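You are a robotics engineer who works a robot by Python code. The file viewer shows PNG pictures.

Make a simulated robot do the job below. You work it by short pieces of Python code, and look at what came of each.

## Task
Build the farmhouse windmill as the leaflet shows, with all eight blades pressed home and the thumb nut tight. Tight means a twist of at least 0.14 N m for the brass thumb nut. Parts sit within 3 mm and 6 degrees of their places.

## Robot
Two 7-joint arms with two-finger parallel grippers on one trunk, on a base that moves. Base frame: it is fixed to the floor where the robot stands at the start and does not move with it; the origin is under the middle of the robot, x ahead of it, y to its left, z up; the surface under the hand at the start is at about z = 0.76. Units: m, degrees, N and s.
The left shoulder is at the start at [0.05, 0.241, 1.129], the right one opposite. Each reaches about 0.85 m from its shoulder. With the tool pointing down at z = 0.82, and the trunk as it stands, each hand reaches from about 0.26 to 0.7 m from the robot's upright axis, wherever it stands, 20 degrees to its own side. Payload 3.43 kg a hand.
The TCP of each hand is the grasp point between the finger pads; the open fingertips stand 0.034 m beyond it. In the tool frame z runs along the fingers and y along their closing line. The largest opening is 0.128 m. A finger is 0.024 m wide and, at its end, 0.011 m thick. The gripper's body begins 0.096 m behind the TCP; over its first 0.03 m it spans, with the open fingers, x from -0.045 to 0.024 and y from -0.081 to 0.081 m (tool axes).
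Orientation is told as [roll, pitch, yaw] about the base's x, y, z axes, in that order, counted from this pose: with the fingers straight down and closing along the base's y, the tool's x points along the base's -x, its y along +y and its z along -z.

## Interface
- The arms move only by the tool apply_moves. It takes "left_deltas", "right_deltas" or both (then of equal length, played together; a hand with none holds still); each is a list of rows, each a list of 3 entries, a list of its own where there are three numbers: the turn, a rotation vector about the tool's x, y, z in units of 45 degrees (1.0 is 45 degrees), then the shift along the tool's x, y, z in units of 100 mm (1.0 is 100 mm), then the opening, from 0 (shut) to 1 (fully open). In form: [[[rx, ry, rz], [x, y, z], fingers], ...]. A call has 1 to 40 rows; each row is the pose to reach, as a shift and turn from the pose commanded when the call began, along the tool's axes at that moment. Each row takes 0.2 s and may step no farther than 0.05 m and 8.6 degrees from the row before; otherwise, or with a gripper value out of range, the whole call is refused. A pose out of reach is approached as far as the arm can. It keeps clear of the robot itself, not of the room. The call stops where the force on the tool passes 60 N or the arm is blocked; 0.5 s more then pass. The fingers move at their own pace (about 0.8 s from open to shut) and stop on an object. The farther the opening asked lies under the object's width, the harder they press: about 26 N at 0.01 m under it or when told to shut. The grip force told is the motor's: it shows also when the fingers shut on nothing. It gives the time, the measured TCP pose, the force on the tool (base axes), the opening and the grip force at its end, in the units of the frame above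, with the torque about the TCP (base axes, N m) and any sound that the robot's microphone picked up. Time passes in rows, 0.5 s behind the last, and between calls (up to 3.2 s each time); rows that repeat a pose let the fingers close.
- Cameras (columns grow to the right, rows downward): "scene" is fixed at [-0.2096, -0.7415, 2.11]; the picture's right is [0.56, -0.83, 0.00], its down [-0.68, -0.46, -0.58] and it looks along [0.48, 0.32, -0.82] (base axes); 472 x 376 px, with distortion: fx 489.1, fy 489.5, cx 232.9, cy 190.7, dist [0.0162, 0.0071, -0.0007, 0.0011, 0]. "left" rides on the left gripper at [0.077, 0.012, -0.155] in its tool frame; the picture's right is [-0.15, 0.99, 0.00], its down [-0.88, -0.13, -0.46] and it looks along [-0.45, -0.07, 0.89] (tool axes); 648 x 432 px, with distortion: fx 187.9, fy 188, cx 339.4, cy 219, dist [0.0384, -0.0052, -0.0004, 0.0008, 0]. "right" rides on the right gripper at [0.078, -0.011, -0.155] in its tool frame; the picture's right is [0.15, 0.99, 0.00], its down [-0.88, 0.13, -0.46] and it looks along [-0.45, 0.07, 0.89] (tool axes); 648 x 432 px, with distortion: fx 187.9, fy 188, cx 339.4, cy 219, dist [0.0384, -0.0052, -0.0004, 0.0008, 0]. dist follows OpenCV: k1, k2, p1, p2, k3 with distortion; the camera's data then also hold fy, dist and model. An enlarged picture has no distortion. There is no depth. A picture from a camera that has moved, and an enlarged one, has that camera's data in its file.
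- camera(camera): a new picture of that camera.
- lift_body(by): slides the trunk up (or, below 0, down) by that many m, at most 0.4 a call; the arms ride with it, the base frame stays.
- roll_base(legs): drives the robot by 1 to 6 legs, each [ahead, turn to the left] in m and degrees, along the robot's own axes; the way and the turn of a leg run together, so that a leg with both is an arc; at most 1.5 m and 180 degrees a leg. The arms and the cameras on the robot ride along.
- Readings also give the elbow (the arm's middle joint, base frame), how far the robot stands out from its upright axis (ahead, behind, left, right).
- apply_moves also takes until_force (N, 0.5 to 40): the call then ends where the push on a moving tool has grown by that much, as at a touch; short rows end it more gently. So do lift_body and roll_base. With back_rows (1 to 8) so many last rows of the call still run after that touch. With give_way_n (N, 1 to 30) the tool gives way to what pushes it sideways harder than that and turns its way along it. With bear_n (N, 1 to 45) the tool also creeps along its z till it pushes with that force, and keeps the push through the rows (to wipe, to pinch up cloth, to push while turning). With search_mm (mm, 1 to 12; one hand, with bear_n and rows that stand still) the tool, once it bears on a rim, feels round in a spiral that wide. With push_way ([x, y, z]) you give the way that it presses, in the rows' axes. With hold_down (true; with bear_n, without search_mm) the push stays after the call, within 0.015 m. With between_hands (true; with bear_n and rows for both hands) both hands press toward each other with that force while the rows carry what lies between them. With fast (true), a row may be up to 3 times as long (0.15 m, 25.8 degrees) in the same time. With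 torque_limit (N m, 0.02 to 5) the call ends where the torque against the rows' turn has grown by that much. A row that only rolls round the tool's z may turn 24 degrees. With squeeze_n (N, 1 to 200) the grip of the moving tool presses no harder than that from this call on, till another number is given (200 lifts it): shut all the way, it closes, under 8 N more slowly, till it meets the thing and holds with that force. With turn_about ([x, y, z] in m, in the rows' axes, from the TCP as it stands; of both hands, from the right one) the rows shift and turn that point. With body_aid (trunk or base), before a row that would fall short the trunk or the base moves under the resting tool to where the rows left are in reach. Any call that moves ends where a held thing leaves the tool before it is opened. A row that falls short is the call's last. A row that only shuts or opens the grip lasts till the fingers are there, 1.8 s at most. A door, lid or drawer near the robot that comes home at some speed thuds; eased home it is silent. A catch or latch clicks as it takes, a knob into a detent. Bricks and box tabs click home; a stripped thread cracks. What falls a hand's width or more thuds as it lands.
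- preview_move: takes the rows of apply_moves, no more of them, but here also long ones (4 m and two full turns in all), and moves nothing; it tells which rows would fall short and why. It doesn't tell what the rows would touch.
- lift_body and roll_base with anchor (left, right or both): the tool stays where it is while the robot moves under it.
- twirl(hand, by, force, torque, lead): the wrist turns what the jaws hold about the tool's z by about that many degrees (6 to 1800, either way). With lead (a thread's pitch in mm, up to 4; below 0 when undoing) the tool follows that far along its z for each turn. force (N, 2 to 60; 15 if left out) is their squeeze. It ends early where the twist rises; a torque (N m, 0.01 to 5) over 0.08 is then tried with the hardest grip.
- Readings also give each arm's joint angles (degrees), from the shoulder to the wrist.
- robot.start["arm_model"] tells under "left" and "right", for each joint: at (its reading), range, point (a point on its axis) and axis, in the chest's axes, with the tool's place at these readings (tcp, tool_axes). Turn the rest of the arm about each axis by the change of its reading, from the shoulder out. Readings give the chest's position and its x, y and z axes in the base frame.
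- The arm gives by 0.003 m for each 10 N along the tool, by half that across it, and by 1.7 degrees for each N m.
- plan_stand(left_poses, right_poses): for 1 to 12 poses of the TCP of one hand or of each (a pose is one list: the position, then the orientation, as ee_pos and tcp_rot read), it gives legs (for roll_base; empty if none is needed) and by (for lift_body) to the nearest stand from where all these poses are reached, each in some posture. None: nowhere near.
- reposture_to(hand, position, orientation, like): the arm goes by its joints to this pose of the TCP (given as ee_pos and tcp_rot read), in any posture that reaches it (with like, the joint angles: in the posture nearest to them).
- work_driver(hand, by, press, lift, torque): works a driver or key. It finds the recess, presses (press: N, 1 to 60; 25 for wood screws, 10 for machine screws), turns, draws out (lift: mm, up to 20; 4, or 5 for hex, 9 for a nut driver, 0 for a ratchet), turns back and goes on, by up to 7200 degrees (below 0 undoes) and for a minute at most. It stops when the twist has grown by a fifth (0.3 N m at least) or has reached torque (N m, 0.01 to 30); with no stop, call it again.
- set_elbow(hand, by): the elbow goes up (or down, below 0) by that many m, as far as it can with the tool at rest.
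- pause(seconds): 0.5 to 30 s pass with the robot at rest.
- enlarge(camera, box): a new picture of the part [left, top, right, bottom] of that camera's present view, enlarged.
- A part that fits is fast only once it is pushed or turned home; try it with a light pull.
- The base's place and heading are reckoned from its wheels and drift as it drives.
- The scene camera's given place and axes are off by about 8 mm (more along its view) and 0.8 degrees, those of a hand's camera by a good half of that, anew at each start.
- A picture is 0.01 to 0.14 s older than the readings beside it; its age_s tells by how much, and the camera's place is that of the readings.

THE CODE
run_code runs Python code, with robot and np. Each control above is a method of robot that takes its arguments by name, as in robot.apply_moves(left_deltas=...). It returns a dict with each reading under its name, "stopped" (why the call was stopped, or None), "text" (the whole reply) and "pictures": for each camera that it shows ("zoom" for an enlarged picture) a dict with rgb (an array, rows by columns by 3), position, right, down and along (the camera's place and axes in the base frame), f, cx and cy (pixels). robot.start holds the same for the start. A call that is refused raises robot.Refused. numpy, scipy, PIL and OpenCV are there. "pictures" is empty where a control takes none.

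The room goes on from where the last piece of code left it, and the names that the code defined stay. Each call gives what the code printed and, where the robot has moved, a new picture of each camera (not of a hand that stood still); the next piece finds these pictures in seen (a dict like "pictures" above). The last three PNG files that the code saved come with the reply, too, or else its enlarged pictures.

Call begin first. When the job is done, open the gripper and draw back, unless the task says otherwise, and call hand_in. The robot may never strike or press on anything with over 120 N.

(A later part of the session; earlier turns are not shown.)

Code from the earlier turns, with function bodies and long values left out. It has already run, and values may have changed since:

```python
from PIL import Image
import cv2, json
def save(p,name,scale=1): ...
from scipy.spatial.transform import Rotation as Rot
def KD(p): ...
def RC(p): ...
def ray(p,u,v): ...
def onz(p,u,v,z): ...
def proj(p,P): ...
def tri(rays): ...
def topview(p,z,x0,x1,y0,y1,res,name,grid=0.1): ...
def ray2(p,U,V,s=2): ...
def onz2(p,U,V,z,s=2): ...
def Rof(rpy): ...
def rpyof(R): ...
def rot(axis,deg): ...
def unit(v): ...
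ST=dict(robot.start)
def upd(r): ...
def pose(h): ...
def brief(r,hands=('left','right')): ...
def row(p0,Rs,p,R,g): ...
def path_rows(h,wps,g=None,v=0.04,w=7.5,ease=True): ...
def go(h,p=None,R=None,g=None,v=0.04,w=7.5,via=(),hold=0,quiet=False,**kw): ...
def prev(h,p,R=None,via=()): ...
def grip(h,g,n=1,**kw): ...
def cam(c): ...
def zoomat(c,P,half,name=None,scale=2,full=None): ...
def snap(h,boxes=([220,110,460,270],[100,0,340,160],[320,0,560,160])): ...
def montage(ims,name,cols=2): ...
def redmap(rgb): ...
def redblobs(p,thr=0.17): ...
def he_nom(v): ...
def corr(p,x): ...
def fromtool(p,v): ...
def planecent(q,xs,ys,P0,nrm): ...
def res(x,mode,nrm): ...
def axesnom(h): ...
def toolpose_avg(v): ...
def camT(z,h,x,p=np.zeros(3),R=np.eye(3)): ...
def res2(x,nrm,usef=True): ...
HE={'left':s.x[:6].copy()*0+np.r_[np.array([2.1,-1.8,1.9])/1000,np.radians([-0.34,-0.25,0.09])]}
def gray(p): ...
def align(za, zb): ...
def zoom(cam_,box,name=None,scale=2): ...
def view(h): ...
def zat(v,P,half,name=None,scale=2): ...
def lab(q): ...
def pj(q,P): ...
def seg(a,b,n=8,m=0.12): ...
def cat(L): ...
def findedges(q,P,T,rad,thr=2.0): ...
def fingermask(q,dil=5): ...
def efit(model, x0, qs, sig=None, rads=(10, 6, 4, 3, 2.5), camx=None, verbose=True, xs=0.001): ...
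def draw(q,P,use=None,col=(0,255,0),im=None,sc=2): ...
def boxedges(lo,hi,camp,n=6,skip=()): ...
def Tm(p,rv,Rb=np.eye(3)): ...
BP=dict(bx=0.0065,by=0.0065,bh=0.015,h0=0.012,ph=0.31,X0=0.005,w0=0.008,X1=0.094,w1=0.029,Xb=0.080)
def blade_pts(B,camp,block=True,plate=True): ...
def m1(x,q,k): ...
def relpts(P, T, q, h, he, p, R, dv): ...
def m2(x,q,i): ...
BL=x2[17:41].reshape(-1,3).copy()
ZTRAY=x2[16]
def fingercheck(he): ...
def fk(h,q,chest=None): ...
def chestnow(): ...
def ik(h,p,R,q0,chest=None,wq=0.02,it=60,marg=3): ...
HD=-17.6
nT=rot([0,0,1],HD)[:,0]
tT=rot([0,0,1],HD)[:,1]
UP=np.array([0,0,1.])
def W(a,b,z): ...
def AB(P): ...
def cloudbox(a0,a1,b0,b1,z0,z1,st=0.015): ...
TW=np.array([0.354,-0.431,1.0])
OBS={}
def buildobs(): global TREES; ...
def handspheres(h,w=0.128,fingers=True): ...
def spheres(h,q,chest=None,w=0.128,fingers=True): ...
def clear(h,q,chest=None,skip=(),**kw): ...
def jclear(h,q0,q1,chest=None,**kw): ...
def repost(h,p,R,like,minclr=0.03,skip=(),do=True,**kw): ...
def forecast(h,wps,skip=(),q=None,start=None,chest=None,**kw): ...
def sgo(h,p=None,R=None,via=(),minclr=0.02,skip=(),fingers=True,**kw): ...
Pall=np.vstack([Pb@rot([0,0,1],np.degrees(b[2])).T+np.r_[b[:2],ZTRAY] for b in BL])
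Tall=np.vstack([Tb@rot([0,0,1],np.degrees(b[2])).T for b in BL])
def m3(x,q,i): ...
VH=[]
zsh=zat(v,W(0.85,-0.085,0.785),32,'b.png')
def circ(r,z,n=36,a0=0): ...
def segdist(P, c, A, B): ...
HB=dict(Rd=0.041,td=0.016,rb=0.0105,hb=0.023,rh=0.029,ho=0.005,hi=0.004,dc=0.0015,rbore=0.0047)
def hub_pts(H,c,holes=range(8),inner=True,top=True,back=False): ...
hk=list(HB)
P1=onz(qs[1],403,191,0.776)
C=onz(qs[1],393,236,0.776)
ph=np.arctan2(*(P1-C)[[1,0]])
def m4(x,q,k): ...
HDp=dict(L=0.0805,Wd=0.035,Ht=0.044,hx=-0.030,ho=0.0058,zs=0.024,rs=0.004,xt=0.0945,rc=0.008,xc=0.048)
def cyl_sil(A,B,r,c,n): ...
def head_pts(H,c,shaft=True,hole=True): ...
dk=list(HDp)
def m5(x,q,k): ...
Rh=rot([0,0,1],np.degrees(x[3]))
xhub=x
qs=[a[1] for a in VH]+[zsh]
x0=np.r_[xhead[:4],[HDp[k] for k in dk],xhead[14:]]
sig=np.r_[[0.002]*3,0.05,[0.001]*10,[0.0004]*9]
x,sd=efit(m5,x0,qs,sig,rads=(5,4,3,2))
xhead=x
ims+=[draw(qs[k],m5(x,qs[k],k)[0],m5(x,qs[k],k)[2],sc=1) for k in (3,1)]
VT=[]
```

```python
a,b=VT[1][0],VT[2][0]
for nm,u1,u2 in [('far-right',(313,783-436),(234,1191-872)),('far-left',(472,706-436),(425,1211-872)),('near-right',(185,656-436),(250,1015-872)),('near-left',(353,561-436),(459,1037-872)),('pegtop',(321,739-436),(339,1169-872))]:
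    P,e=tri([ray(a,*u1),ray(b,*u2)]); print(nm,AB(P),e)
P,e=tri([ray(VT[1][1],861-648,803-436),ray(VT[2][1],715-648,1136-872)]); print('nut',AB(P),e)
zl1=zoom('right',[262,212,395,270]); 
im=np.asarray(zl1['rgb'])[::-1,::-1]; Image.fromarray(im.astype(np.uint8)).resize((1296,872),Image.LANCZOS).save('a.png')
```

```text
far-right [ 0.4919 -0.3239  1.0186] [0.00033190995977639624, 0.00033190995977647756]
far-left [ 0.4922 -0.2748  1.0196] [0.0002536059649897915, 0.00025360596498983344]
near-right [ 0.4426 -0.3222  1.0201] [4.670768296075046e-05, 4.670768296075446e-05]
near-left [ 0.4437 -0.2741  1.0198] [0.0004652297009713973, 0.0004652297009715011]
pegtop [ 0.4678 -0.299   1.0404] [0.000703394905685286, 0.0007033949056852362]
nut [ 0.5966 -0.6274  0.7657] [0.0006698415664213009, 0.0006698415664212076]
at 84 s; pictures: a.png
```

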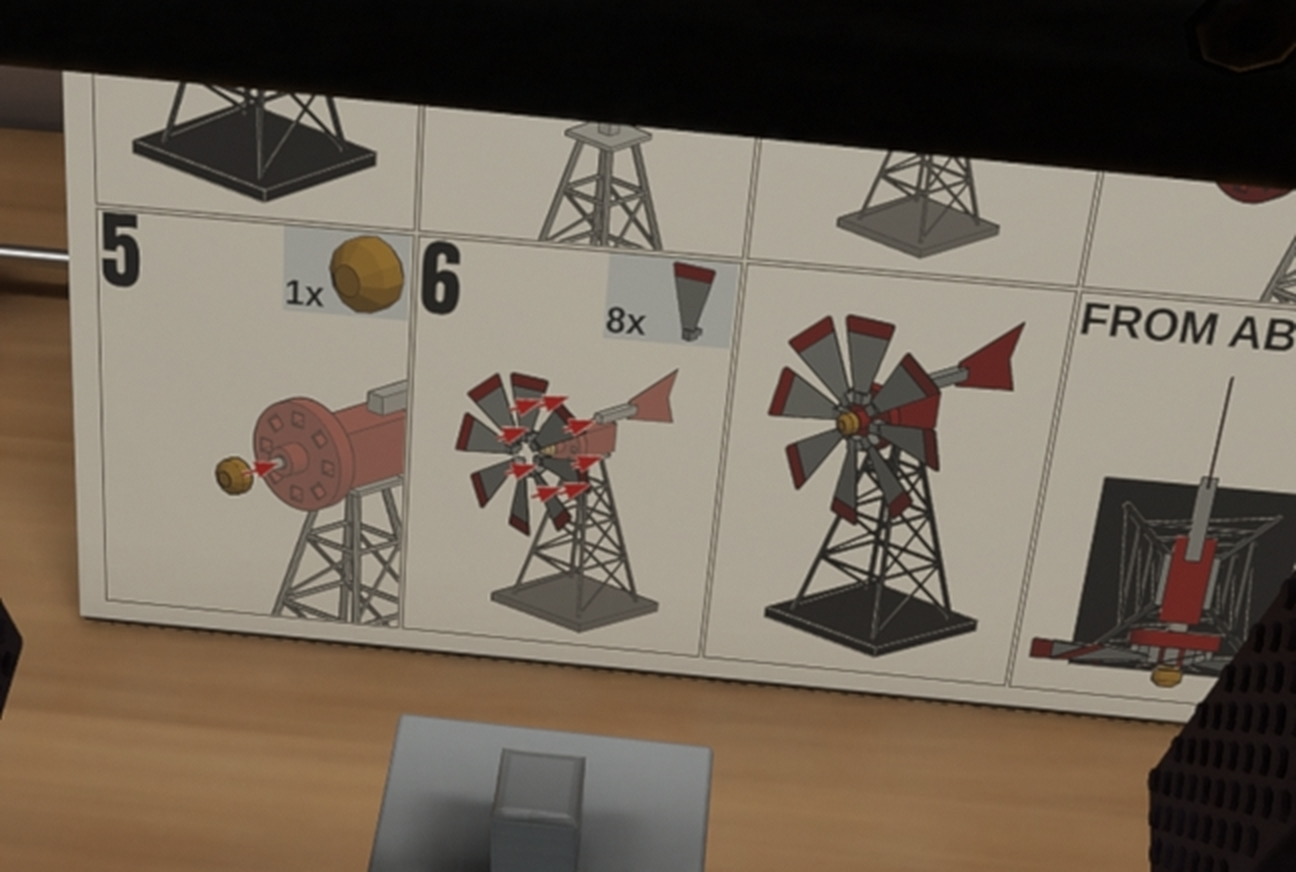

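```python
# tower frame: origin middle of the platform's top, X toward the wall
TP_=dict(pw=0.025,gw=0.006,gh=0.0205,bw=0.09,bz=-0.2485)
def sq(hw,z,n,m=0.12): return cat([seg([sx*hw,sy*hw,z],[ex_*hw,ey_*hw,z],n,m) for (sx,sy,ex_,ey_) in ((1,1,-1,1),(-1,1,-1,-1),(-1,-1,1,-1),(1,-1,1,1))])
def tower_pts(H,c,top=True,base=True):
    P,T=sq(H['pw'],0,10); U=(segdist(P,c,np.zeros(3),np.array([0,0,0.02]))>0.009)&top
    Pg,Tg,Ug=boxedges([-H['gw'],-H['gw'],0],[H['gw'],H['gw'],H['gh']],c,n=4,skip=[(2,1)]); Ug&=top
    Pb,Tb=sq(H['bw'],H['bz'],12,0.06)
    Ub=base&(segdist(Pb,c,np.array([0,0,-0.2]),np.array([0,0,0.]))>0.045)
    # only the far edges of the base are outlines of its top face
    nb=np.where(np.abs(Pb[:,:1])>np.abs(Pb[:,1:2]),np.sign(Pb)*[1,0,0],np.sign(Pb)*[0,1,0]); near=((c-Pb)*nb).sum(1)>0
    Pb=Pb-near[:,None]*[0,0,0.0115]
    return np.vstack([P,Pg,Pb]),np.vstack([T,Tg,Tb]),np.r_[U,Ug,Ub]
tk=list(TP_); qs=[fingermask(a) for b in VT for a in b]; qs[1].pop('mask');qs[3].pop('mask');qs[5].pop('mask'); qs[4].pop('mask'); qs=qs[2:]
def m6(x,q,k):
    H=dict(zip(tk,x[4:9])); R=rot([0,0,1],np.degrees(x[3])); p=x[:3]+x[9+3*(k//2):12+3*(k//2)]
    P,T,U=tower_pts(H,R.T@(q['position']-p)); return P@R.T+p,T@R.T,U
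x0=np.r_[W(0.4676,-0.2987,1.0197),np.radians(HD-0.5),[TP_[k] for k in tk],np.zeros(6)]; sig=np.r_[[0.002]*3,0.03,[0.002]*5,[0.0004]*6]
x,sd=efit(m6,x0,qs,sig,rads=(8,5,3,2))
print(AB(x[:3]),np.degrees(x[3]),{k:round(float(a)*1000,2) for k,a in zip(tk,x[4:9])}); xtow=x; TP_.update(dict(zip(tk,x[4:9])))
montage([draw(qs[k],m6(x,qs[k],k)[0],m6(x,qs[k],k)[2],sc=1) for k in range(4)],'a.png')
TW=x[:3].copy(); ta,tb,_=AB(TW)
OBS['tower']=np.vstack([cloudbox(ta-w_,ta+w_,tb-w_,tb+w_,z,z+0.001) for z,w_ in zip(np.linspace(0.77,1.02,18),np.linspace(0.075,0.025,18))]+[cloudbox(ta-.007,ta+.007,tb-.007,tb+.007,1.02,1.041),cloudbox(ta-.09,ta+.09,tb-.09,tb+.09,0.76,0.773)]); buildobs()
sgo('right',[0.40,-0.15,1.14],Rof([0,0,-10]),quiet=True)
sgo('left',[0.30,0.42,0.98],Rof([0,15,50]))
vb=view('left'); save(vb['full'],'b.png',2)
```

```text
fit ['59/94 med0.17 in55', '94/94 med0.09 in93', '68/96 med0.37 in55', '96/96 med0.20 in87']
[ 0.4677 -0.2991  1.0192] -18.810466392434844 {'pw': 24.63, 'gw': 5.91, 'gh': 20.5, 'bw': 89.34, 'bz': -244.63}
t=87.2 stopped=None
 left p=[0.2986 0.4214 0.9793] rot=[-0.1, 15.0, 50.5] F=[-0.3, -0.6, 0.5] M=[0.0, 0.0, -0.01] w=0.1281 g=0.1 q=[90.8, 93.9, -91.5, 114.0, 103.8, -94.3, 70.9]
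  | left joints allow a turn about the tool's z of: [240.0, -100.0]
  forecast (0.226, 'table', 44) now (0.225, 'table', 44)
at 88 s; pictures: scene, right, left, a.png, b.png
```

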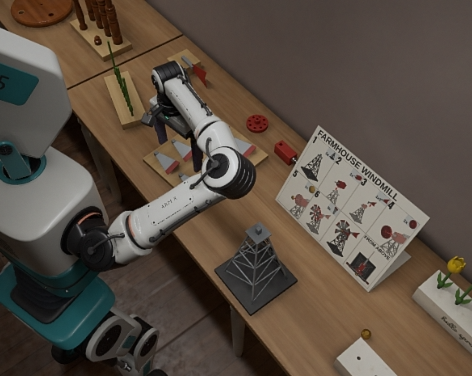

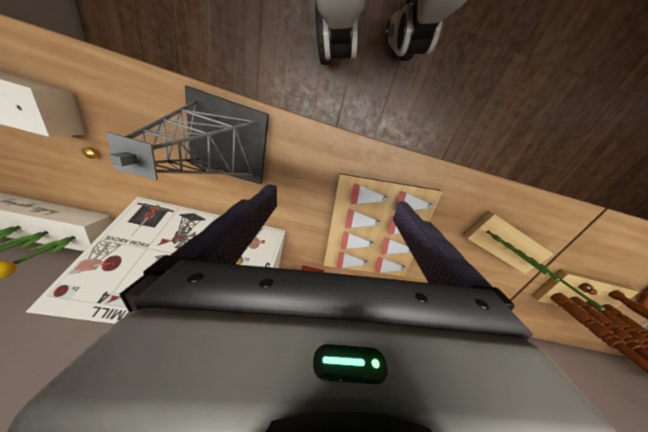

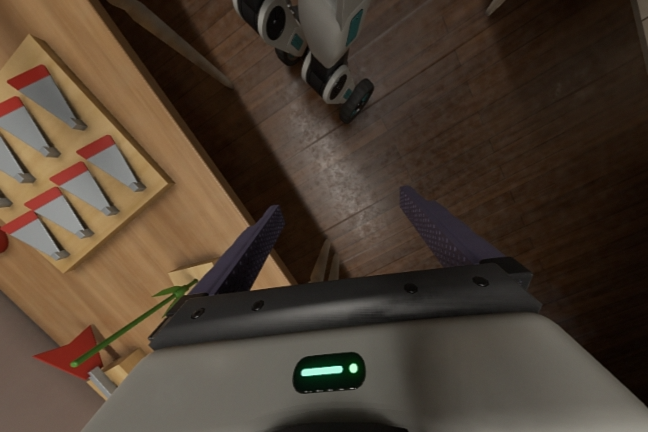

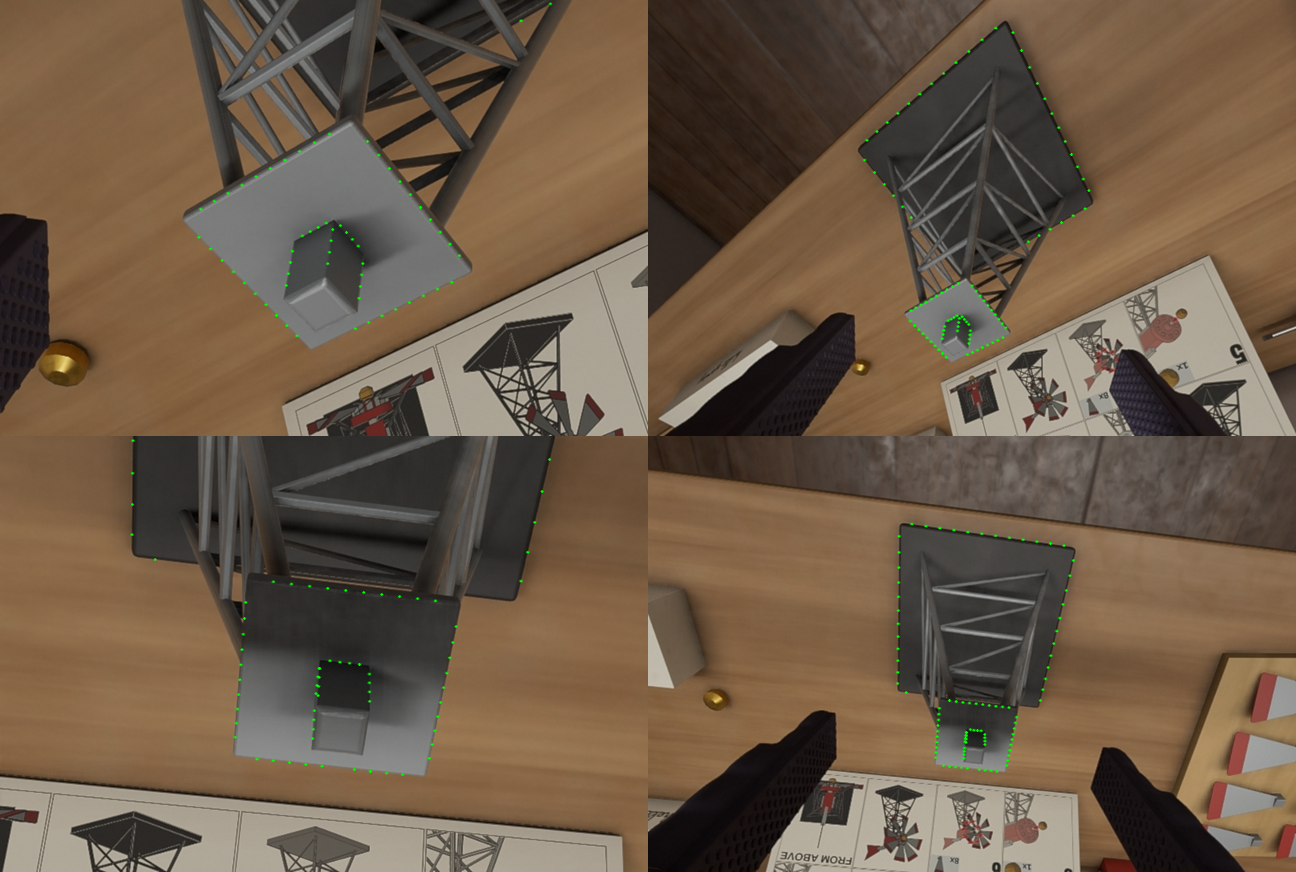

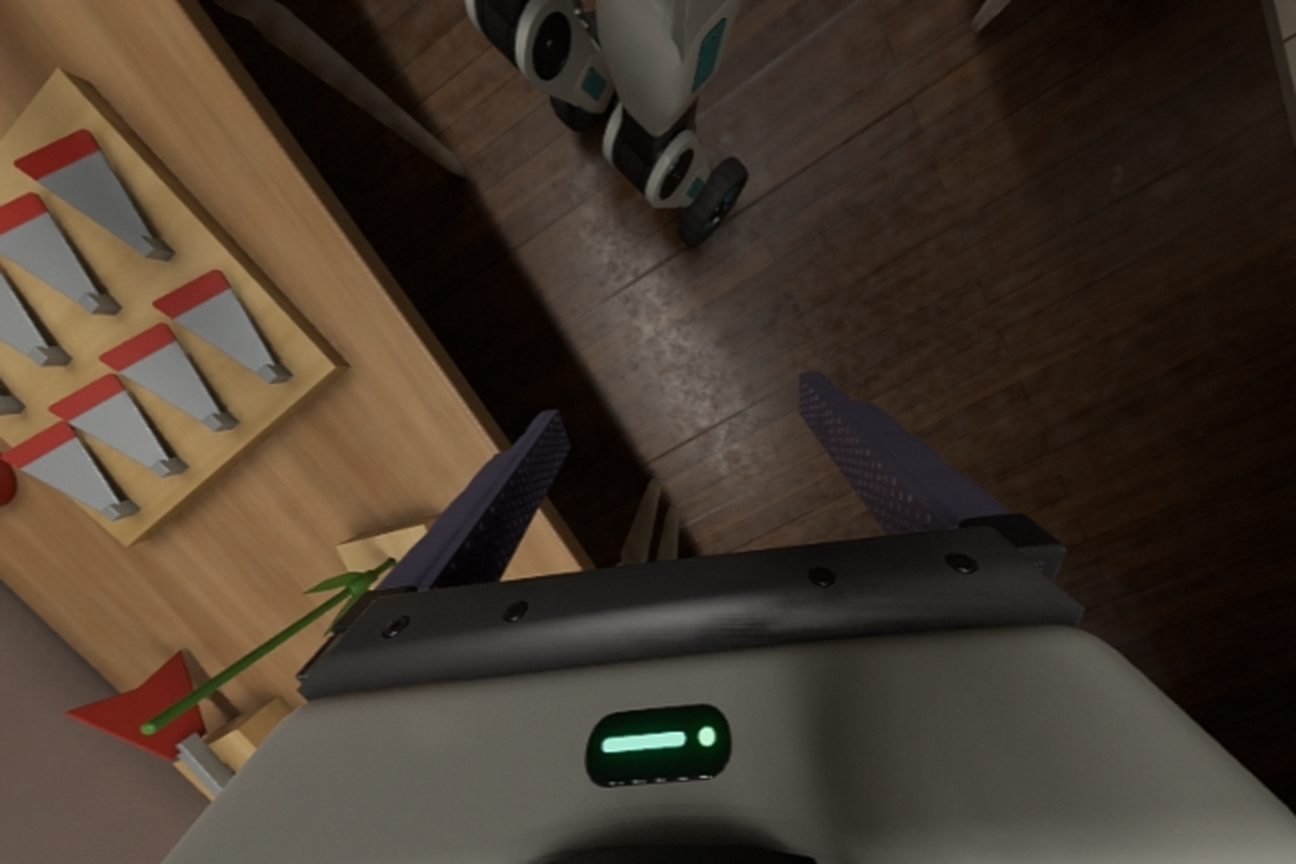

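```python
print('leg feet',AB(onz2(vb['cam'],466,176,0)),AB(onz2(vb['cam'],655,480,0)),AB(onz2(vb['cam'],977,28,0)),'wheel',onz2(vb['cam'],712,200,0.08))
sgo('left',[0.20,0.42,0.93],Rof([0,45,80]))
vb2=view('left'); save(vb2['full'],'b.png',2)
print(ST['stands out'],ST['chest position'])
```

```text
leg feet [ 0.4309 -0.2542  0.    ] [0.4371 0.7399 0.    ] [-0.8154  0.1561  0.    ] wheel [-0.0428  0.1798  0.08  ]
t=90.1 stopped=None
 left p=[0.2025 0.4179 0.9286] rot=[0.0, 45.0, 80.1] F=[-0.5, -0.5, -0.2] M=[0.01, -0.02, -0.02] w=0.1281 g=0.0 q=[86.6, 111.2, -108.5, 105.3, 128.5, -85.4, 64.5]
  | left joints allow a turn about the tool's z of: [250.0, -110.0]
  forecast (0.229, 'table', 44) now (0.253, 'table', 44)
[0.444, 0.28, 0.635, 0.479] [0.0003, -0.0003, 1.2059]
at 91 s; pictures: scene, left, b.png
```

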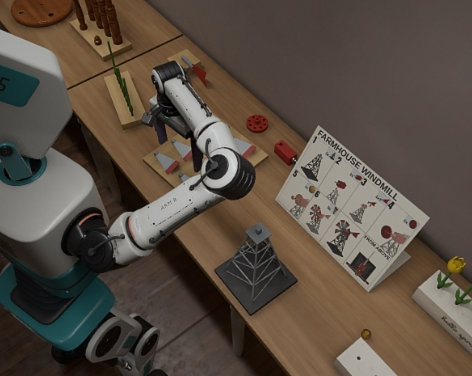

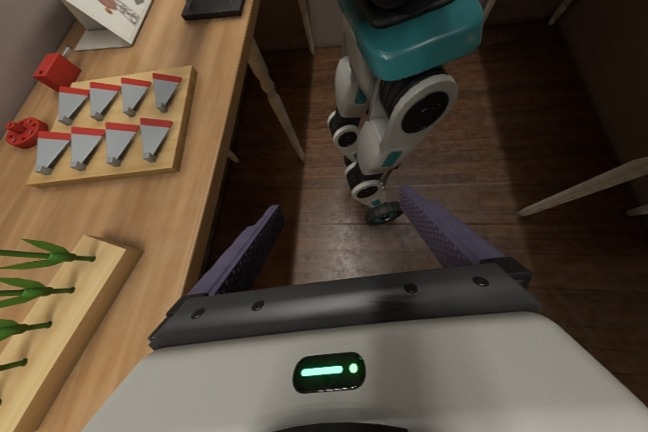

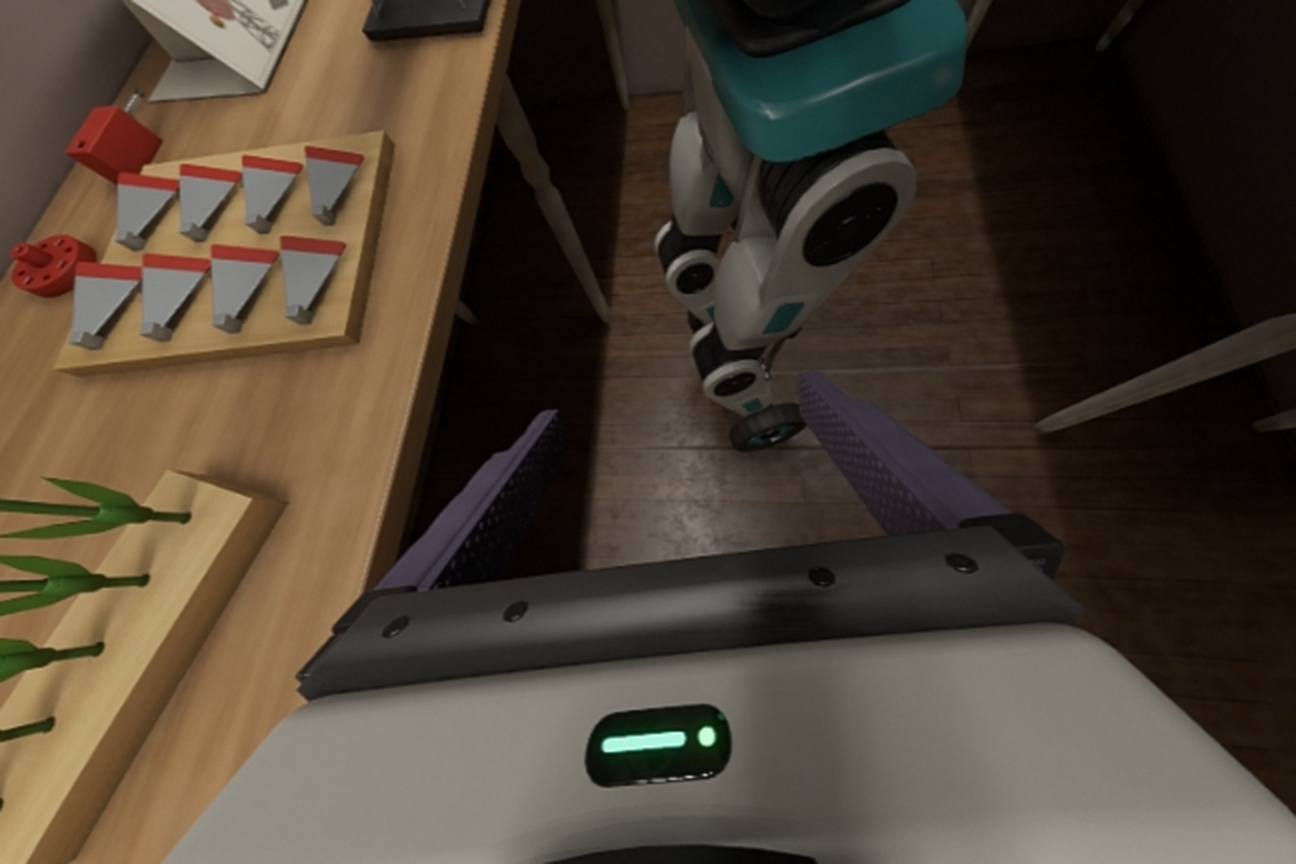

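```python
scn=seen['scene']
for nm,uv in (('FL corner top',(765,112)),('FL corner low',(765,158)),('RL corner',(962,70)),('front far',(683,0)),('knee',(692,350))):
    o,d=ray2(vb2['cam'],*uv); print(nm,[np.round(o+d*(y-o[1])/d[1],3) for y in (0.0,0.1,0.15,0.18)])
for nm,uv in (('FR corner',(108,305)),('FR low',(110,318)),('RR',(32,352))):
    o,d=ray(scn,*uv); print(nm,[np.round(o+d*(y-o[1])/d[1],3) for y in (-0.1,-0.15,-0.18)])
print('back leg',AB(onz2(vb2['cam'],1038,428,0)),'leg',AB(onz2(vb2['cam'],607,322,0)))
def P6(p,R): return [float(a) for a in p]+[float(a) for a in rpyof(R)]
hp=xhead[:3]+[0,0,0.045]
r=robot.plan_stand(left_poses=[P6(hp,Rof([0,0,HD-90])),P6(TW+[0,0,0.08],Rof([0,0,HD-180]))]); print(r['text'])
r=robot.plan_stand(right_poses=[P6(hp,Rof([0,0,HD+90])),P6(TW+[0,0,0.08],Rof([0,0,HD]))]); print(r['text'])
zoom('scene',[0,230,160,376],'a.png')
```

```text
FL corner top [array([-0.008,  0.   ,  0.762]), array([0.036, 0.1  , 0.832]), array([0.058, 0.15 , 0.868]), array([0.072, 0.18 , 0.889])]
FL corner low [array([-0.015, -0.   ,  0.706]), array([0.031, 0.1  , 0.788]), array([0.053, 0.15 , 0.83 ]), array([0.067, 0.18 , 0.854])]
RL corner [array([-0.266,  0.   ,  0.731]), array([-0.167,  0.1  ,  0.808]), array([-0.118,  0.15 ,  0.847]), array([-0.088,  0.18 ,  0.87 ])]
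front far [array([0.084, 0.   , 0.876]), array([0.109, 0.1  , 0.923]), array([0.121, 0.15 , 0.946]), array([0.128, 0.18 , 0.96 ])]
knee [array([0.118, 0.   , 0.29 ]), array([0.136, 0.1  , 0.46 ]), array([0.144, 0.15 , 0.546]), array([0.15 , 0.18 , 0.597])]
FR corner [array([ 0.057, -0.1  ,  0.678]), array([ 0.036, -0.15 ,  0.79 ]), array([ 0.023, -0.18 ,  0.857])]
FR low [array([ 0.042, -0.1  ,  0.6  ]), array([ 0.023, -0.15 ,  0.718]), array([ 0.011, -0.18 ,  0.789])]
RR [array([-0.177, -0.1  ,  0.846]), array([-0.179, -0.15 ,  0.945]), array([-0.181, -0.18 ,  1.004])]
back leg [-0.8132  0.149   0.    ] leg [ 0.4318 -0.2546  0.    ]
legs: [[0.15, 0.0], [0.0, -90.0]]
by: -0.1
legs: [[0.15, 0.0], [0.0, 30.0]]
by: -0.1
at 91 s; pictures: scene, a.png
```

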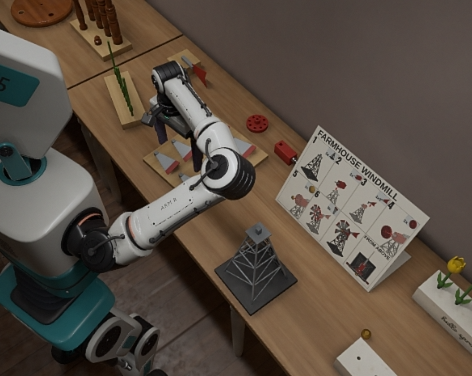

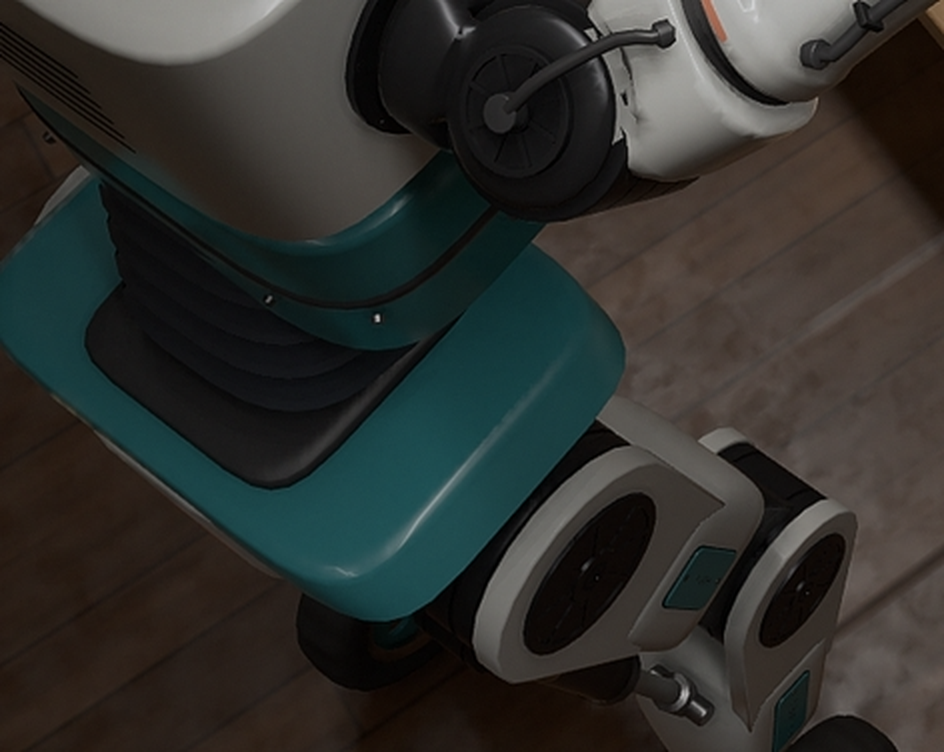

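```python
print('table back edge',AB(onz(VH[2][0],0,293,0.76)),AB(onz(VH[2][0],440,435,0.76)))
sgo('left',[0.33,0.24,1.13],Rof([0,0,0]),via=[([0.27,0.38,1.02],Rof([0,10,40]))],quiet=True)
sgo('right',[0.29,-0.22,1.14],Rof([0,0,0]),quiet=True)
def base(): 
    x,y,h=ST['robot x, y, heading']; a,b,_=AB([x,y,0]); return np.array([a,b,h-HD])
def drive(legs,**kw):
    r=upd(robot.roll_base(legs=[[float(a),float(b)] for a,b in legs],**kw)); brief(r); print('base',ST['robot x, y, heading'],base(),ST['stands out'])
    if r['stopped']: raise Exception(r['stopped'])
    return r
drive([[0.12,0],[0,-72]])
```

```text
table back edge [0.9611 0.0765 0.76  ] [0.9597 0.2392 0.76  ]
t=99.5 stopped=None
 left p=[ 0.4509 -0.2312  1.1285] rot=[0.2, 0.3, -70.9] F=[0.6, -0.3, -0.4] M=[0.04, -0.02, 0.02] w=0.1281 g=0.0 q=[108.5, 59.0, -76.6, 123.8, 115.4, -108.4, 70.0]
 right p=[ 0.0071 -0.348   1.1403] rot=[0.1, 0.1, -70.8] F=[-0.5, -0.6, 0.6] M=[-0.03, 0.02, 0.04] w=0.1282 g=0.1 q=[139.4, 57.6, -105.4, 129.1, 126.9, -95.1, 69.7]
base [0.1166, 0.0014, -70.7] [  0.1107   0.0366 -53.1   ] [0.374, 0.28, 0.561, 0.556]
at 99 s; pictures: scene, right, left
```

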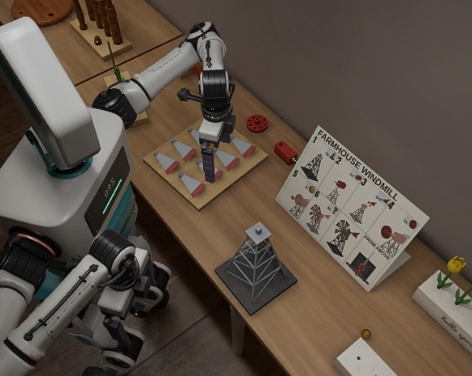

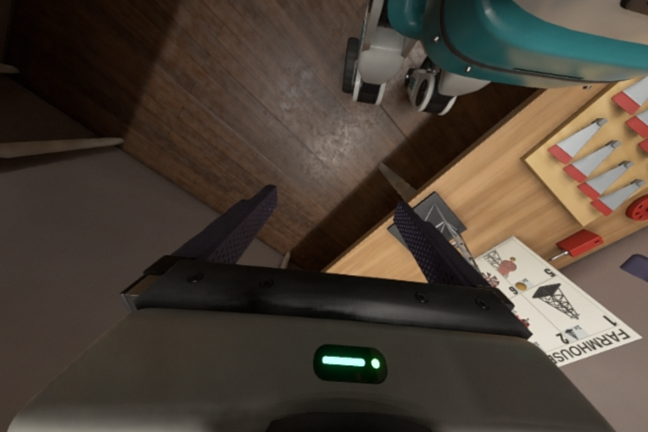

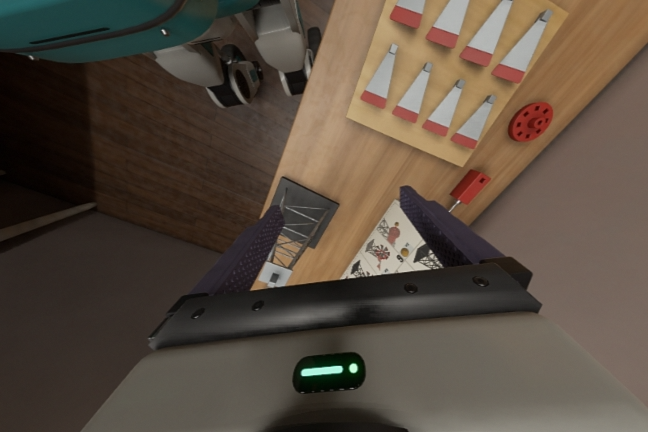

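```python
DR=[np.eye(3),np.zeros(3)]   # reported frame -> my map
RAW=dict(ST)
def mapP(p): return DR[0]@np.array(p,float)+DR[1]
def remap():
    for k,v in RAW.items():
        if k.endswith('_ee_pos') or k.endswith('_elbow') or k=='chest position': ST[k]=mapP(v)
        elif k.endswith('_tcp_rot'): ST[k]=rpyof(DR[0]@Rof(v))
        elif k=='chest axes': ST[k]=np.array(v)@DR[0].T
        elif k in('left_force','right_force','left_moment','right_moment'): ST[k]=DR[0]@np.array(v,float)
        elif k=='robot x, y, heading': ST[k]=np.r_[mapP([v[0],v[1],0])[:2],v[2]+np.degrees(np.arctan2(DR[0][1,0],DR[0][0,0]))]
        else: ST[k]=v
def upd(r):
    for k,v in r.items():
        if k!='pictures': RAW[k]=v
    remap(); return r
def mapcam(c,p):
    p=dict(p)
    if c!='scene':
        p['position']=mapP(p['position'])
        for k in ('right','down','along'): p[k]=DR[0]@np.array(p[k])
    return p
def cam(c): return mapcam(c,robot.camera(camera=c)['pictures'][c])
def zoom(cam_,box,name=None,scale=2):
    r=robot.enlarge(camera=cam_,box=[int(round(b)) for b in box])
    p=mapcam(cam_,r['pictures']['zoom']); p['cx']-=0.4; p['cy']-=0.6
    if name: save(p,name,scale)
    return p
import warnings
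warnings.filterwarnings('ignore')
def TAB(R): return np.array([nT,tT,UP])@R
def brief(r,hands=('left','right')):
    s='t=%.1f stopped=%s'%(r.get('time',0),r.get('stopped'))
    for h in hands:
        s+='\n %s abz=%s rot=%s Fabz=%s M=%s w=%.4f g=%.1f q=%s'%(h,AB(ST[h+'_ee_pos']),np.round(ST[h+'_tcp_rot'],1),np.round(AB(ST[h+'_force']),1),np.round(AB(ST[h+'_moment']),2),ST[h+'_gripper_width'],ST[h+'_grasp_force'],np.round(ST[h+'_joint angles']).astype(int))
    known=('time','left_','right_','trunk travel','robot x','stands out','chest ','left joints allow','right joints allow')
    for l in r['text'].split('\n'):
        if not l.startswith(known): s+='\n  | '+l
    print(s)
def repost(h,p,R,like,minclr=0.03,skip=(),do=True,**kw):
    q1,e=ik(h,np.array(p,float),R,like); c=jclear(h,ST[h+'_joint angles'],q1,skip=skip,**kw)
    print('repost q',np.round(q1),'err %.4f'%e,'clear',c)
    if do and e<1e-3 and c[0]>minclr:
        r=upd(robot.reposture_to(hand=h,position=[float(a) for a in DR[0].T@(np.array(p)-DR[1])],orientation=[float(a) for a in rpyof(DR[0].T@R)],like=[float(a) for a in q1])); brief(r,(h,)); return r
    if do: raise Exception('reposture not done')
def shift_drift(x,c):
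    # the scene is seen moved by x (dx,dy,dyaw about c): take that out of the readings
    Rz=rot([0,0,1],np.degrees(x[2])); t=c+np.r_[x[:2],0]-Rz@c
    DR[1]=Rz.T@(DR[1]-t); DR[0]=Rz.T@DR[0]; remap()
ONTRAY=set(range(8))
def m_tray(x,q,k):
    Rz=rot([0,0,1],np.degrees(x[2])); c=np.array([0.64,-0.03,0.78])
    if 'U' not in q: q['U']=np.concatenate([blade_pts(BP,rot([0,0,1],np.degrees(b[2])).T@(q['position']-np.r_[b[:2],ZTRAY]))[2]&(j in ONTRAY) for j,b in enumerate(BL)])
    return (Pall-c)@Rz.T+c+np.r_[x[:2],x[3]],Tall@Rz.T,q['U']
def coarse(model,x0,q,dims=(0,1),span=0.03,step=0.003,angs=(0,),ai=2):
    L=lab(q); g=np.sqrt((cv2.Sobel(L,cv2.CV_32F,1,0)**2+cv2.Sobel(L,cv2.CV_32F,0,1)**2).sum(2)); g=cv2.GaussianBlur(np.minimum(g,60),(0,0),2)
    if 'mask' in q: g[q['mask']]=0
    best=(-1,None)
    for an in angs:
      for i in np.arange(-span,span+1e-9,step):
        for j in np.arange(-span,span+1e-9,step):
            x=np.array(x0,float); x[dims[0]]+=i; x[dims[1]]+=j; x[ai]+=np.radians(an)
            P,T,U=model(x,q,0); uv=pj(q,P[U]).astype(np.float32)
            s=cv2.remap(g,uv[None,:,0],uv[None,:,1],cv2.INTER_LINEAR).mean()
            if s>best[0]: best=(s,x)
    return best[1]
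v=view('left'); q=fingermask(zat(v,[0.64,-0.03,0.78],95))
x=coarse(m_tray,np.zeros(4),q,angs=(-2,-1,0,1,2)); print(x)
x,sd=efit(m_tray,x,[q],np.array([0.01,0.01,0.03,0.001]),rads=(6,4,2.5)); print(x*[1000,1000,57.3,1000])
P,T,U=m_tray(x,q,0); Image.fromarray(draw(q,P,U,sc=1)).save('a.png')
```

```text
[-0.      0.012   0.0175  0.    ]
fit ['642/736 med0.14 in615']
[-0.4565 13.0748  1.3007  1.0645]
at 100 s; pictures: scene, a.png
```

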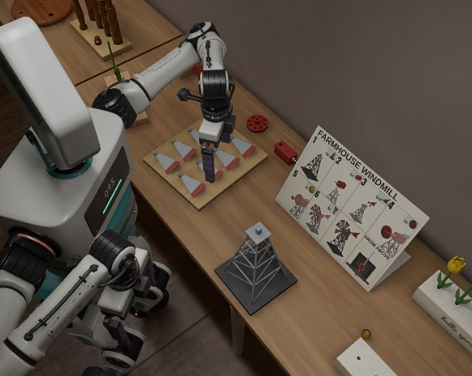

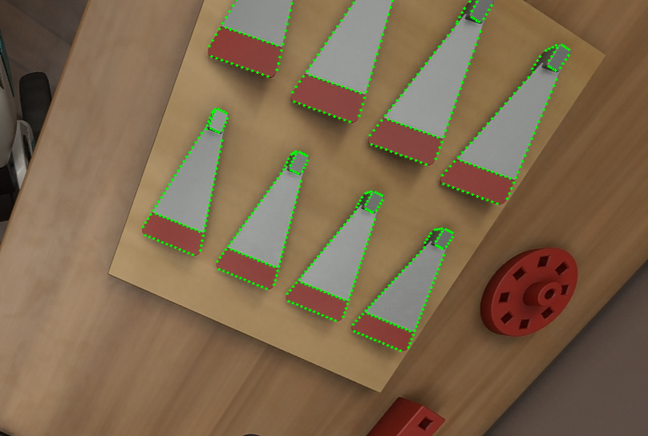

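```python
shift_drift(x,np.array([0.64,-0.03,0.78])); print(base())
OBS['wall']=cloudbox(0.962,0.963,-1.2,1.2,0.76,1.6,0.03); buildobs()
yawH=np.degrees(xhead[3]); RgH=Rof([0,0,yawH])
grip('left',0.55)
sgo('left',xhead[:3]+[0,0,0.15],RgH,via=[(W(0.70,0.02,1.05),Rof([0,0,-90]))],minclr=0.012,hold=2)
def fitpose(ptsf,p0,R0_,qs,sp=0.003,sr=(0.003,0.003,0.03),rads=(8,5,3,2),verbose=True,show=None):
    # 6-dof pose of a part; sr: prior widths of the turn about the part's own axes
    def m(x,q,k):
        R=R0_@Rot.from_rotvec(x[3:6]).as_matrix(); p=p0+x[:3]
        P,T,U=ptsf(R.T@(q['position']-p)); return P@R.T+p,T@R.T,U
    x,sd=efit(m,np.zeros(6),qs,np.r_[np.ones(3)*sp,sr],rads=rads,verbose=verbose)
    if show:
        ims=[draw(q,m(x,q,0)[0],m(x,q,0)[2],sc=1) for q in qs]; montage(ims,show,cols=min(2,len(ims)))
    return p0+x[:3],R0_@Rot.from_rotvec(x[3:6]).as_matrix(),sd
v=view('left'); q=fingermask(zat(v,xhead[:3]+[0,0,0.02]-tT*0.02,48))
pH,RH,sd=fitpose(lambda c:head_pts(HDp,c),xhead[:3],rot([0,0,1],yawH),[q],sp=np.array([0.003,0.003,0.0007]),show='a.png')
print(AB(pH),AB(xhead[:3]),Rot.from_matrix(RH).as_euler('xyz',degrees=True),sd)
```

```text
[  0.112    0.0357 -54.4006]
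t=101.1 stopped=None
 left abz=[ 0.4981 -0.0939  1.1286] rot=[  0.2   0.3 -72.2] Fabz=[ 0.3 -0.2  0.5] M=[ 0.    0.   -0.02] w=0.0710 g=0.1 q=[ 108   59  -77  124  115 -108   70]
t=104.5 stopped=None
 left abz=[ 0.8522 -0.0043  0.9087] rot=[   0.1    0.  -108.4] Fabz=[0.9 0.3 0.2] M=[ 0.01 -0.01 -0.01] w=0.0710 g=0.1 q=[ 78  71 -85  65  89 -83 -42]
  forecast (0.023, 'wall', 24) now (0.021, 'wall', 24)
fit ['110/110 med0.29 in97']
[ 0.8505 -0.0062  0.7596] [ 0.8509 -0.0052  0.7595] [   0.0528    0.1447 -108.6017] [0.0001 0.0001 0.0003 0.0026 0.002  0.0008]
at 105 s; pictures: scene, left, a.png
```

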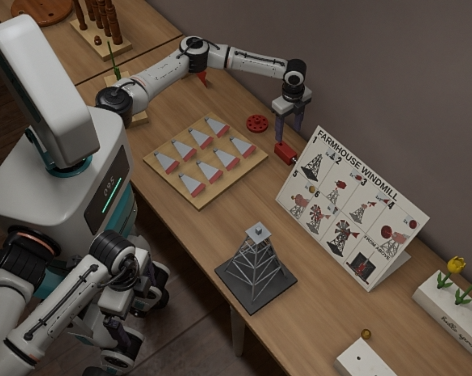

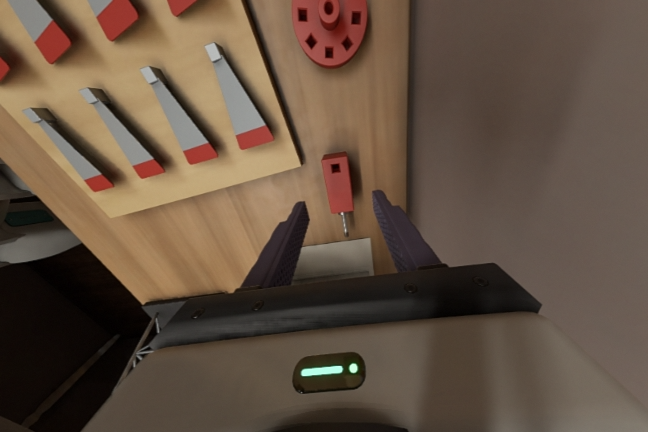

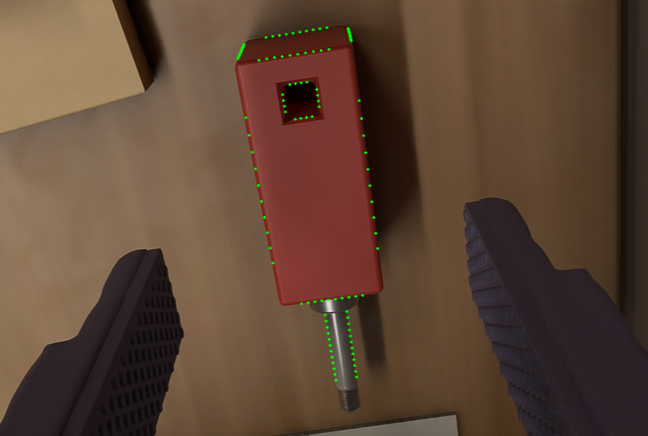

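```python
yawH=Rot.from_matrix(RH).as_euler('xyz',degrees=True)[2]; RgH=Rof([0,0,yawH])
pg=pH+[0,0,0.048]
go('left',pg+[0,0,0.04],RgH,v=0.02,quiet=True)
r=go('left',pg,RgH,v=0.01,until_force=6)
assert not r['stopped']
grip('left',0.0,2)
go('left',pose('left')[0]+[0,0,0.06],v=0.015,hold=3)
def inhand(h,box):
    # an enlarged picture with the camera given in the tool's own frame
    z=zoom(h,box); q=camT(z,h,HE[h]); return q
qh=fingermask(inhand('left',[285,160,395,250]))
pHt,RHt,sd=fitpose(lambda c:head_pts(HDp,c),np.array([0,0,0.048]),RgH.T@rot([0,0,1],yawH),[qh],sp=np.array([0.002,0.001,0.001]),sr=(0.01,0.02,0.01),show='a.png')
print(pHt*1000,np.degrees(Rot.from_matrix((RgH.T@rot([0,0,1],yawH)).T@RHt).as_rotvec()),sd)
```

```text
t=108.3 stopped=None
 left abz=[ 0.8501 -0.007   0.8084] rot=[   0.     0.  -108.8] Fabz=[-0.1 -0.4  0. ] M=[0.   0.03 0.04] w=0.0710 g=0.1 q=[ 66  65 -86  57  91 -70 -45]
t=109.7 stopped=None
 left abz=[ 0.8501 -0.007   0.8083] rot=[   0.1    0.  -108.8] Fabz=[ 0.2  0.2 -0.4] M=[-0.02  0.02  0.01] w=0.0000 g=18.6 q=[ 66  65 -86  57  91 -70 -45]
t=111.2 stopped=None
 left abz=[ 0.8521 -0.0052  0.8677] rot=[   0.1    0.  -108.8] Fabz=[-0.5 -0.5 -0.3] M=[-0.02 -0.04 -0.03] w=0.0000 g=18.0 q=[ 71  69 -83  63  89 -78 -43]
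fit ['0/110 med-1.00 in0']
[ 0.  0. 48.] [0. 0. 0.] [0.002 0.001 0.001 0.01  0.02  0.01 ]
at 111 s; pictures: scene, left, a.png
```

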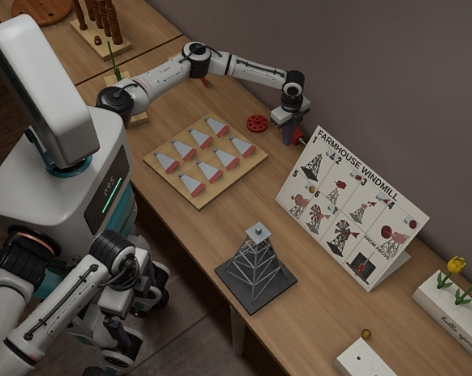

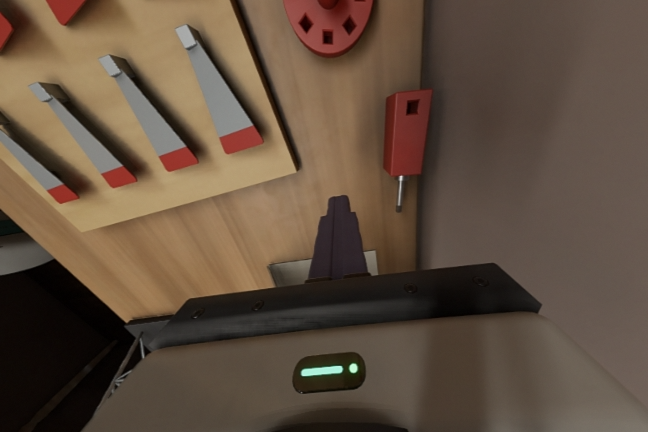

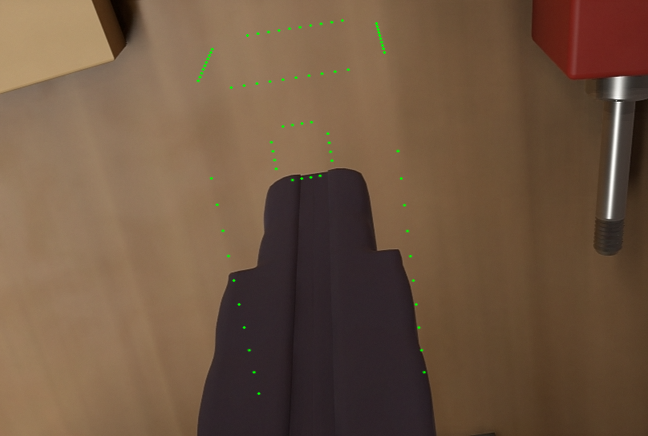

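```python
v=view('left'); 
P=onz(v['cam'],408,135,0.79); print(AB(P))
q=zat(v,P,75,'b.png')
print([AB(onz(v['cam'],*uv,0.803)) for uv in ((396,92),(432,90),(421,173),(391,175))])
zoom('scene',[255,105,335,170],'c.png')
```

```text
[0.9389 0.0487 0.79  ]
[array([0.9231, 0.0902, 0.803 ]), array([0.9568, 0.0855, 0.803 ]), array([0.9496, 0.0069, 0.803 ]), array([0.9154, 0.0108, 0.803 ])]
at 112 s; pictures: scene, b.png, c.png
```

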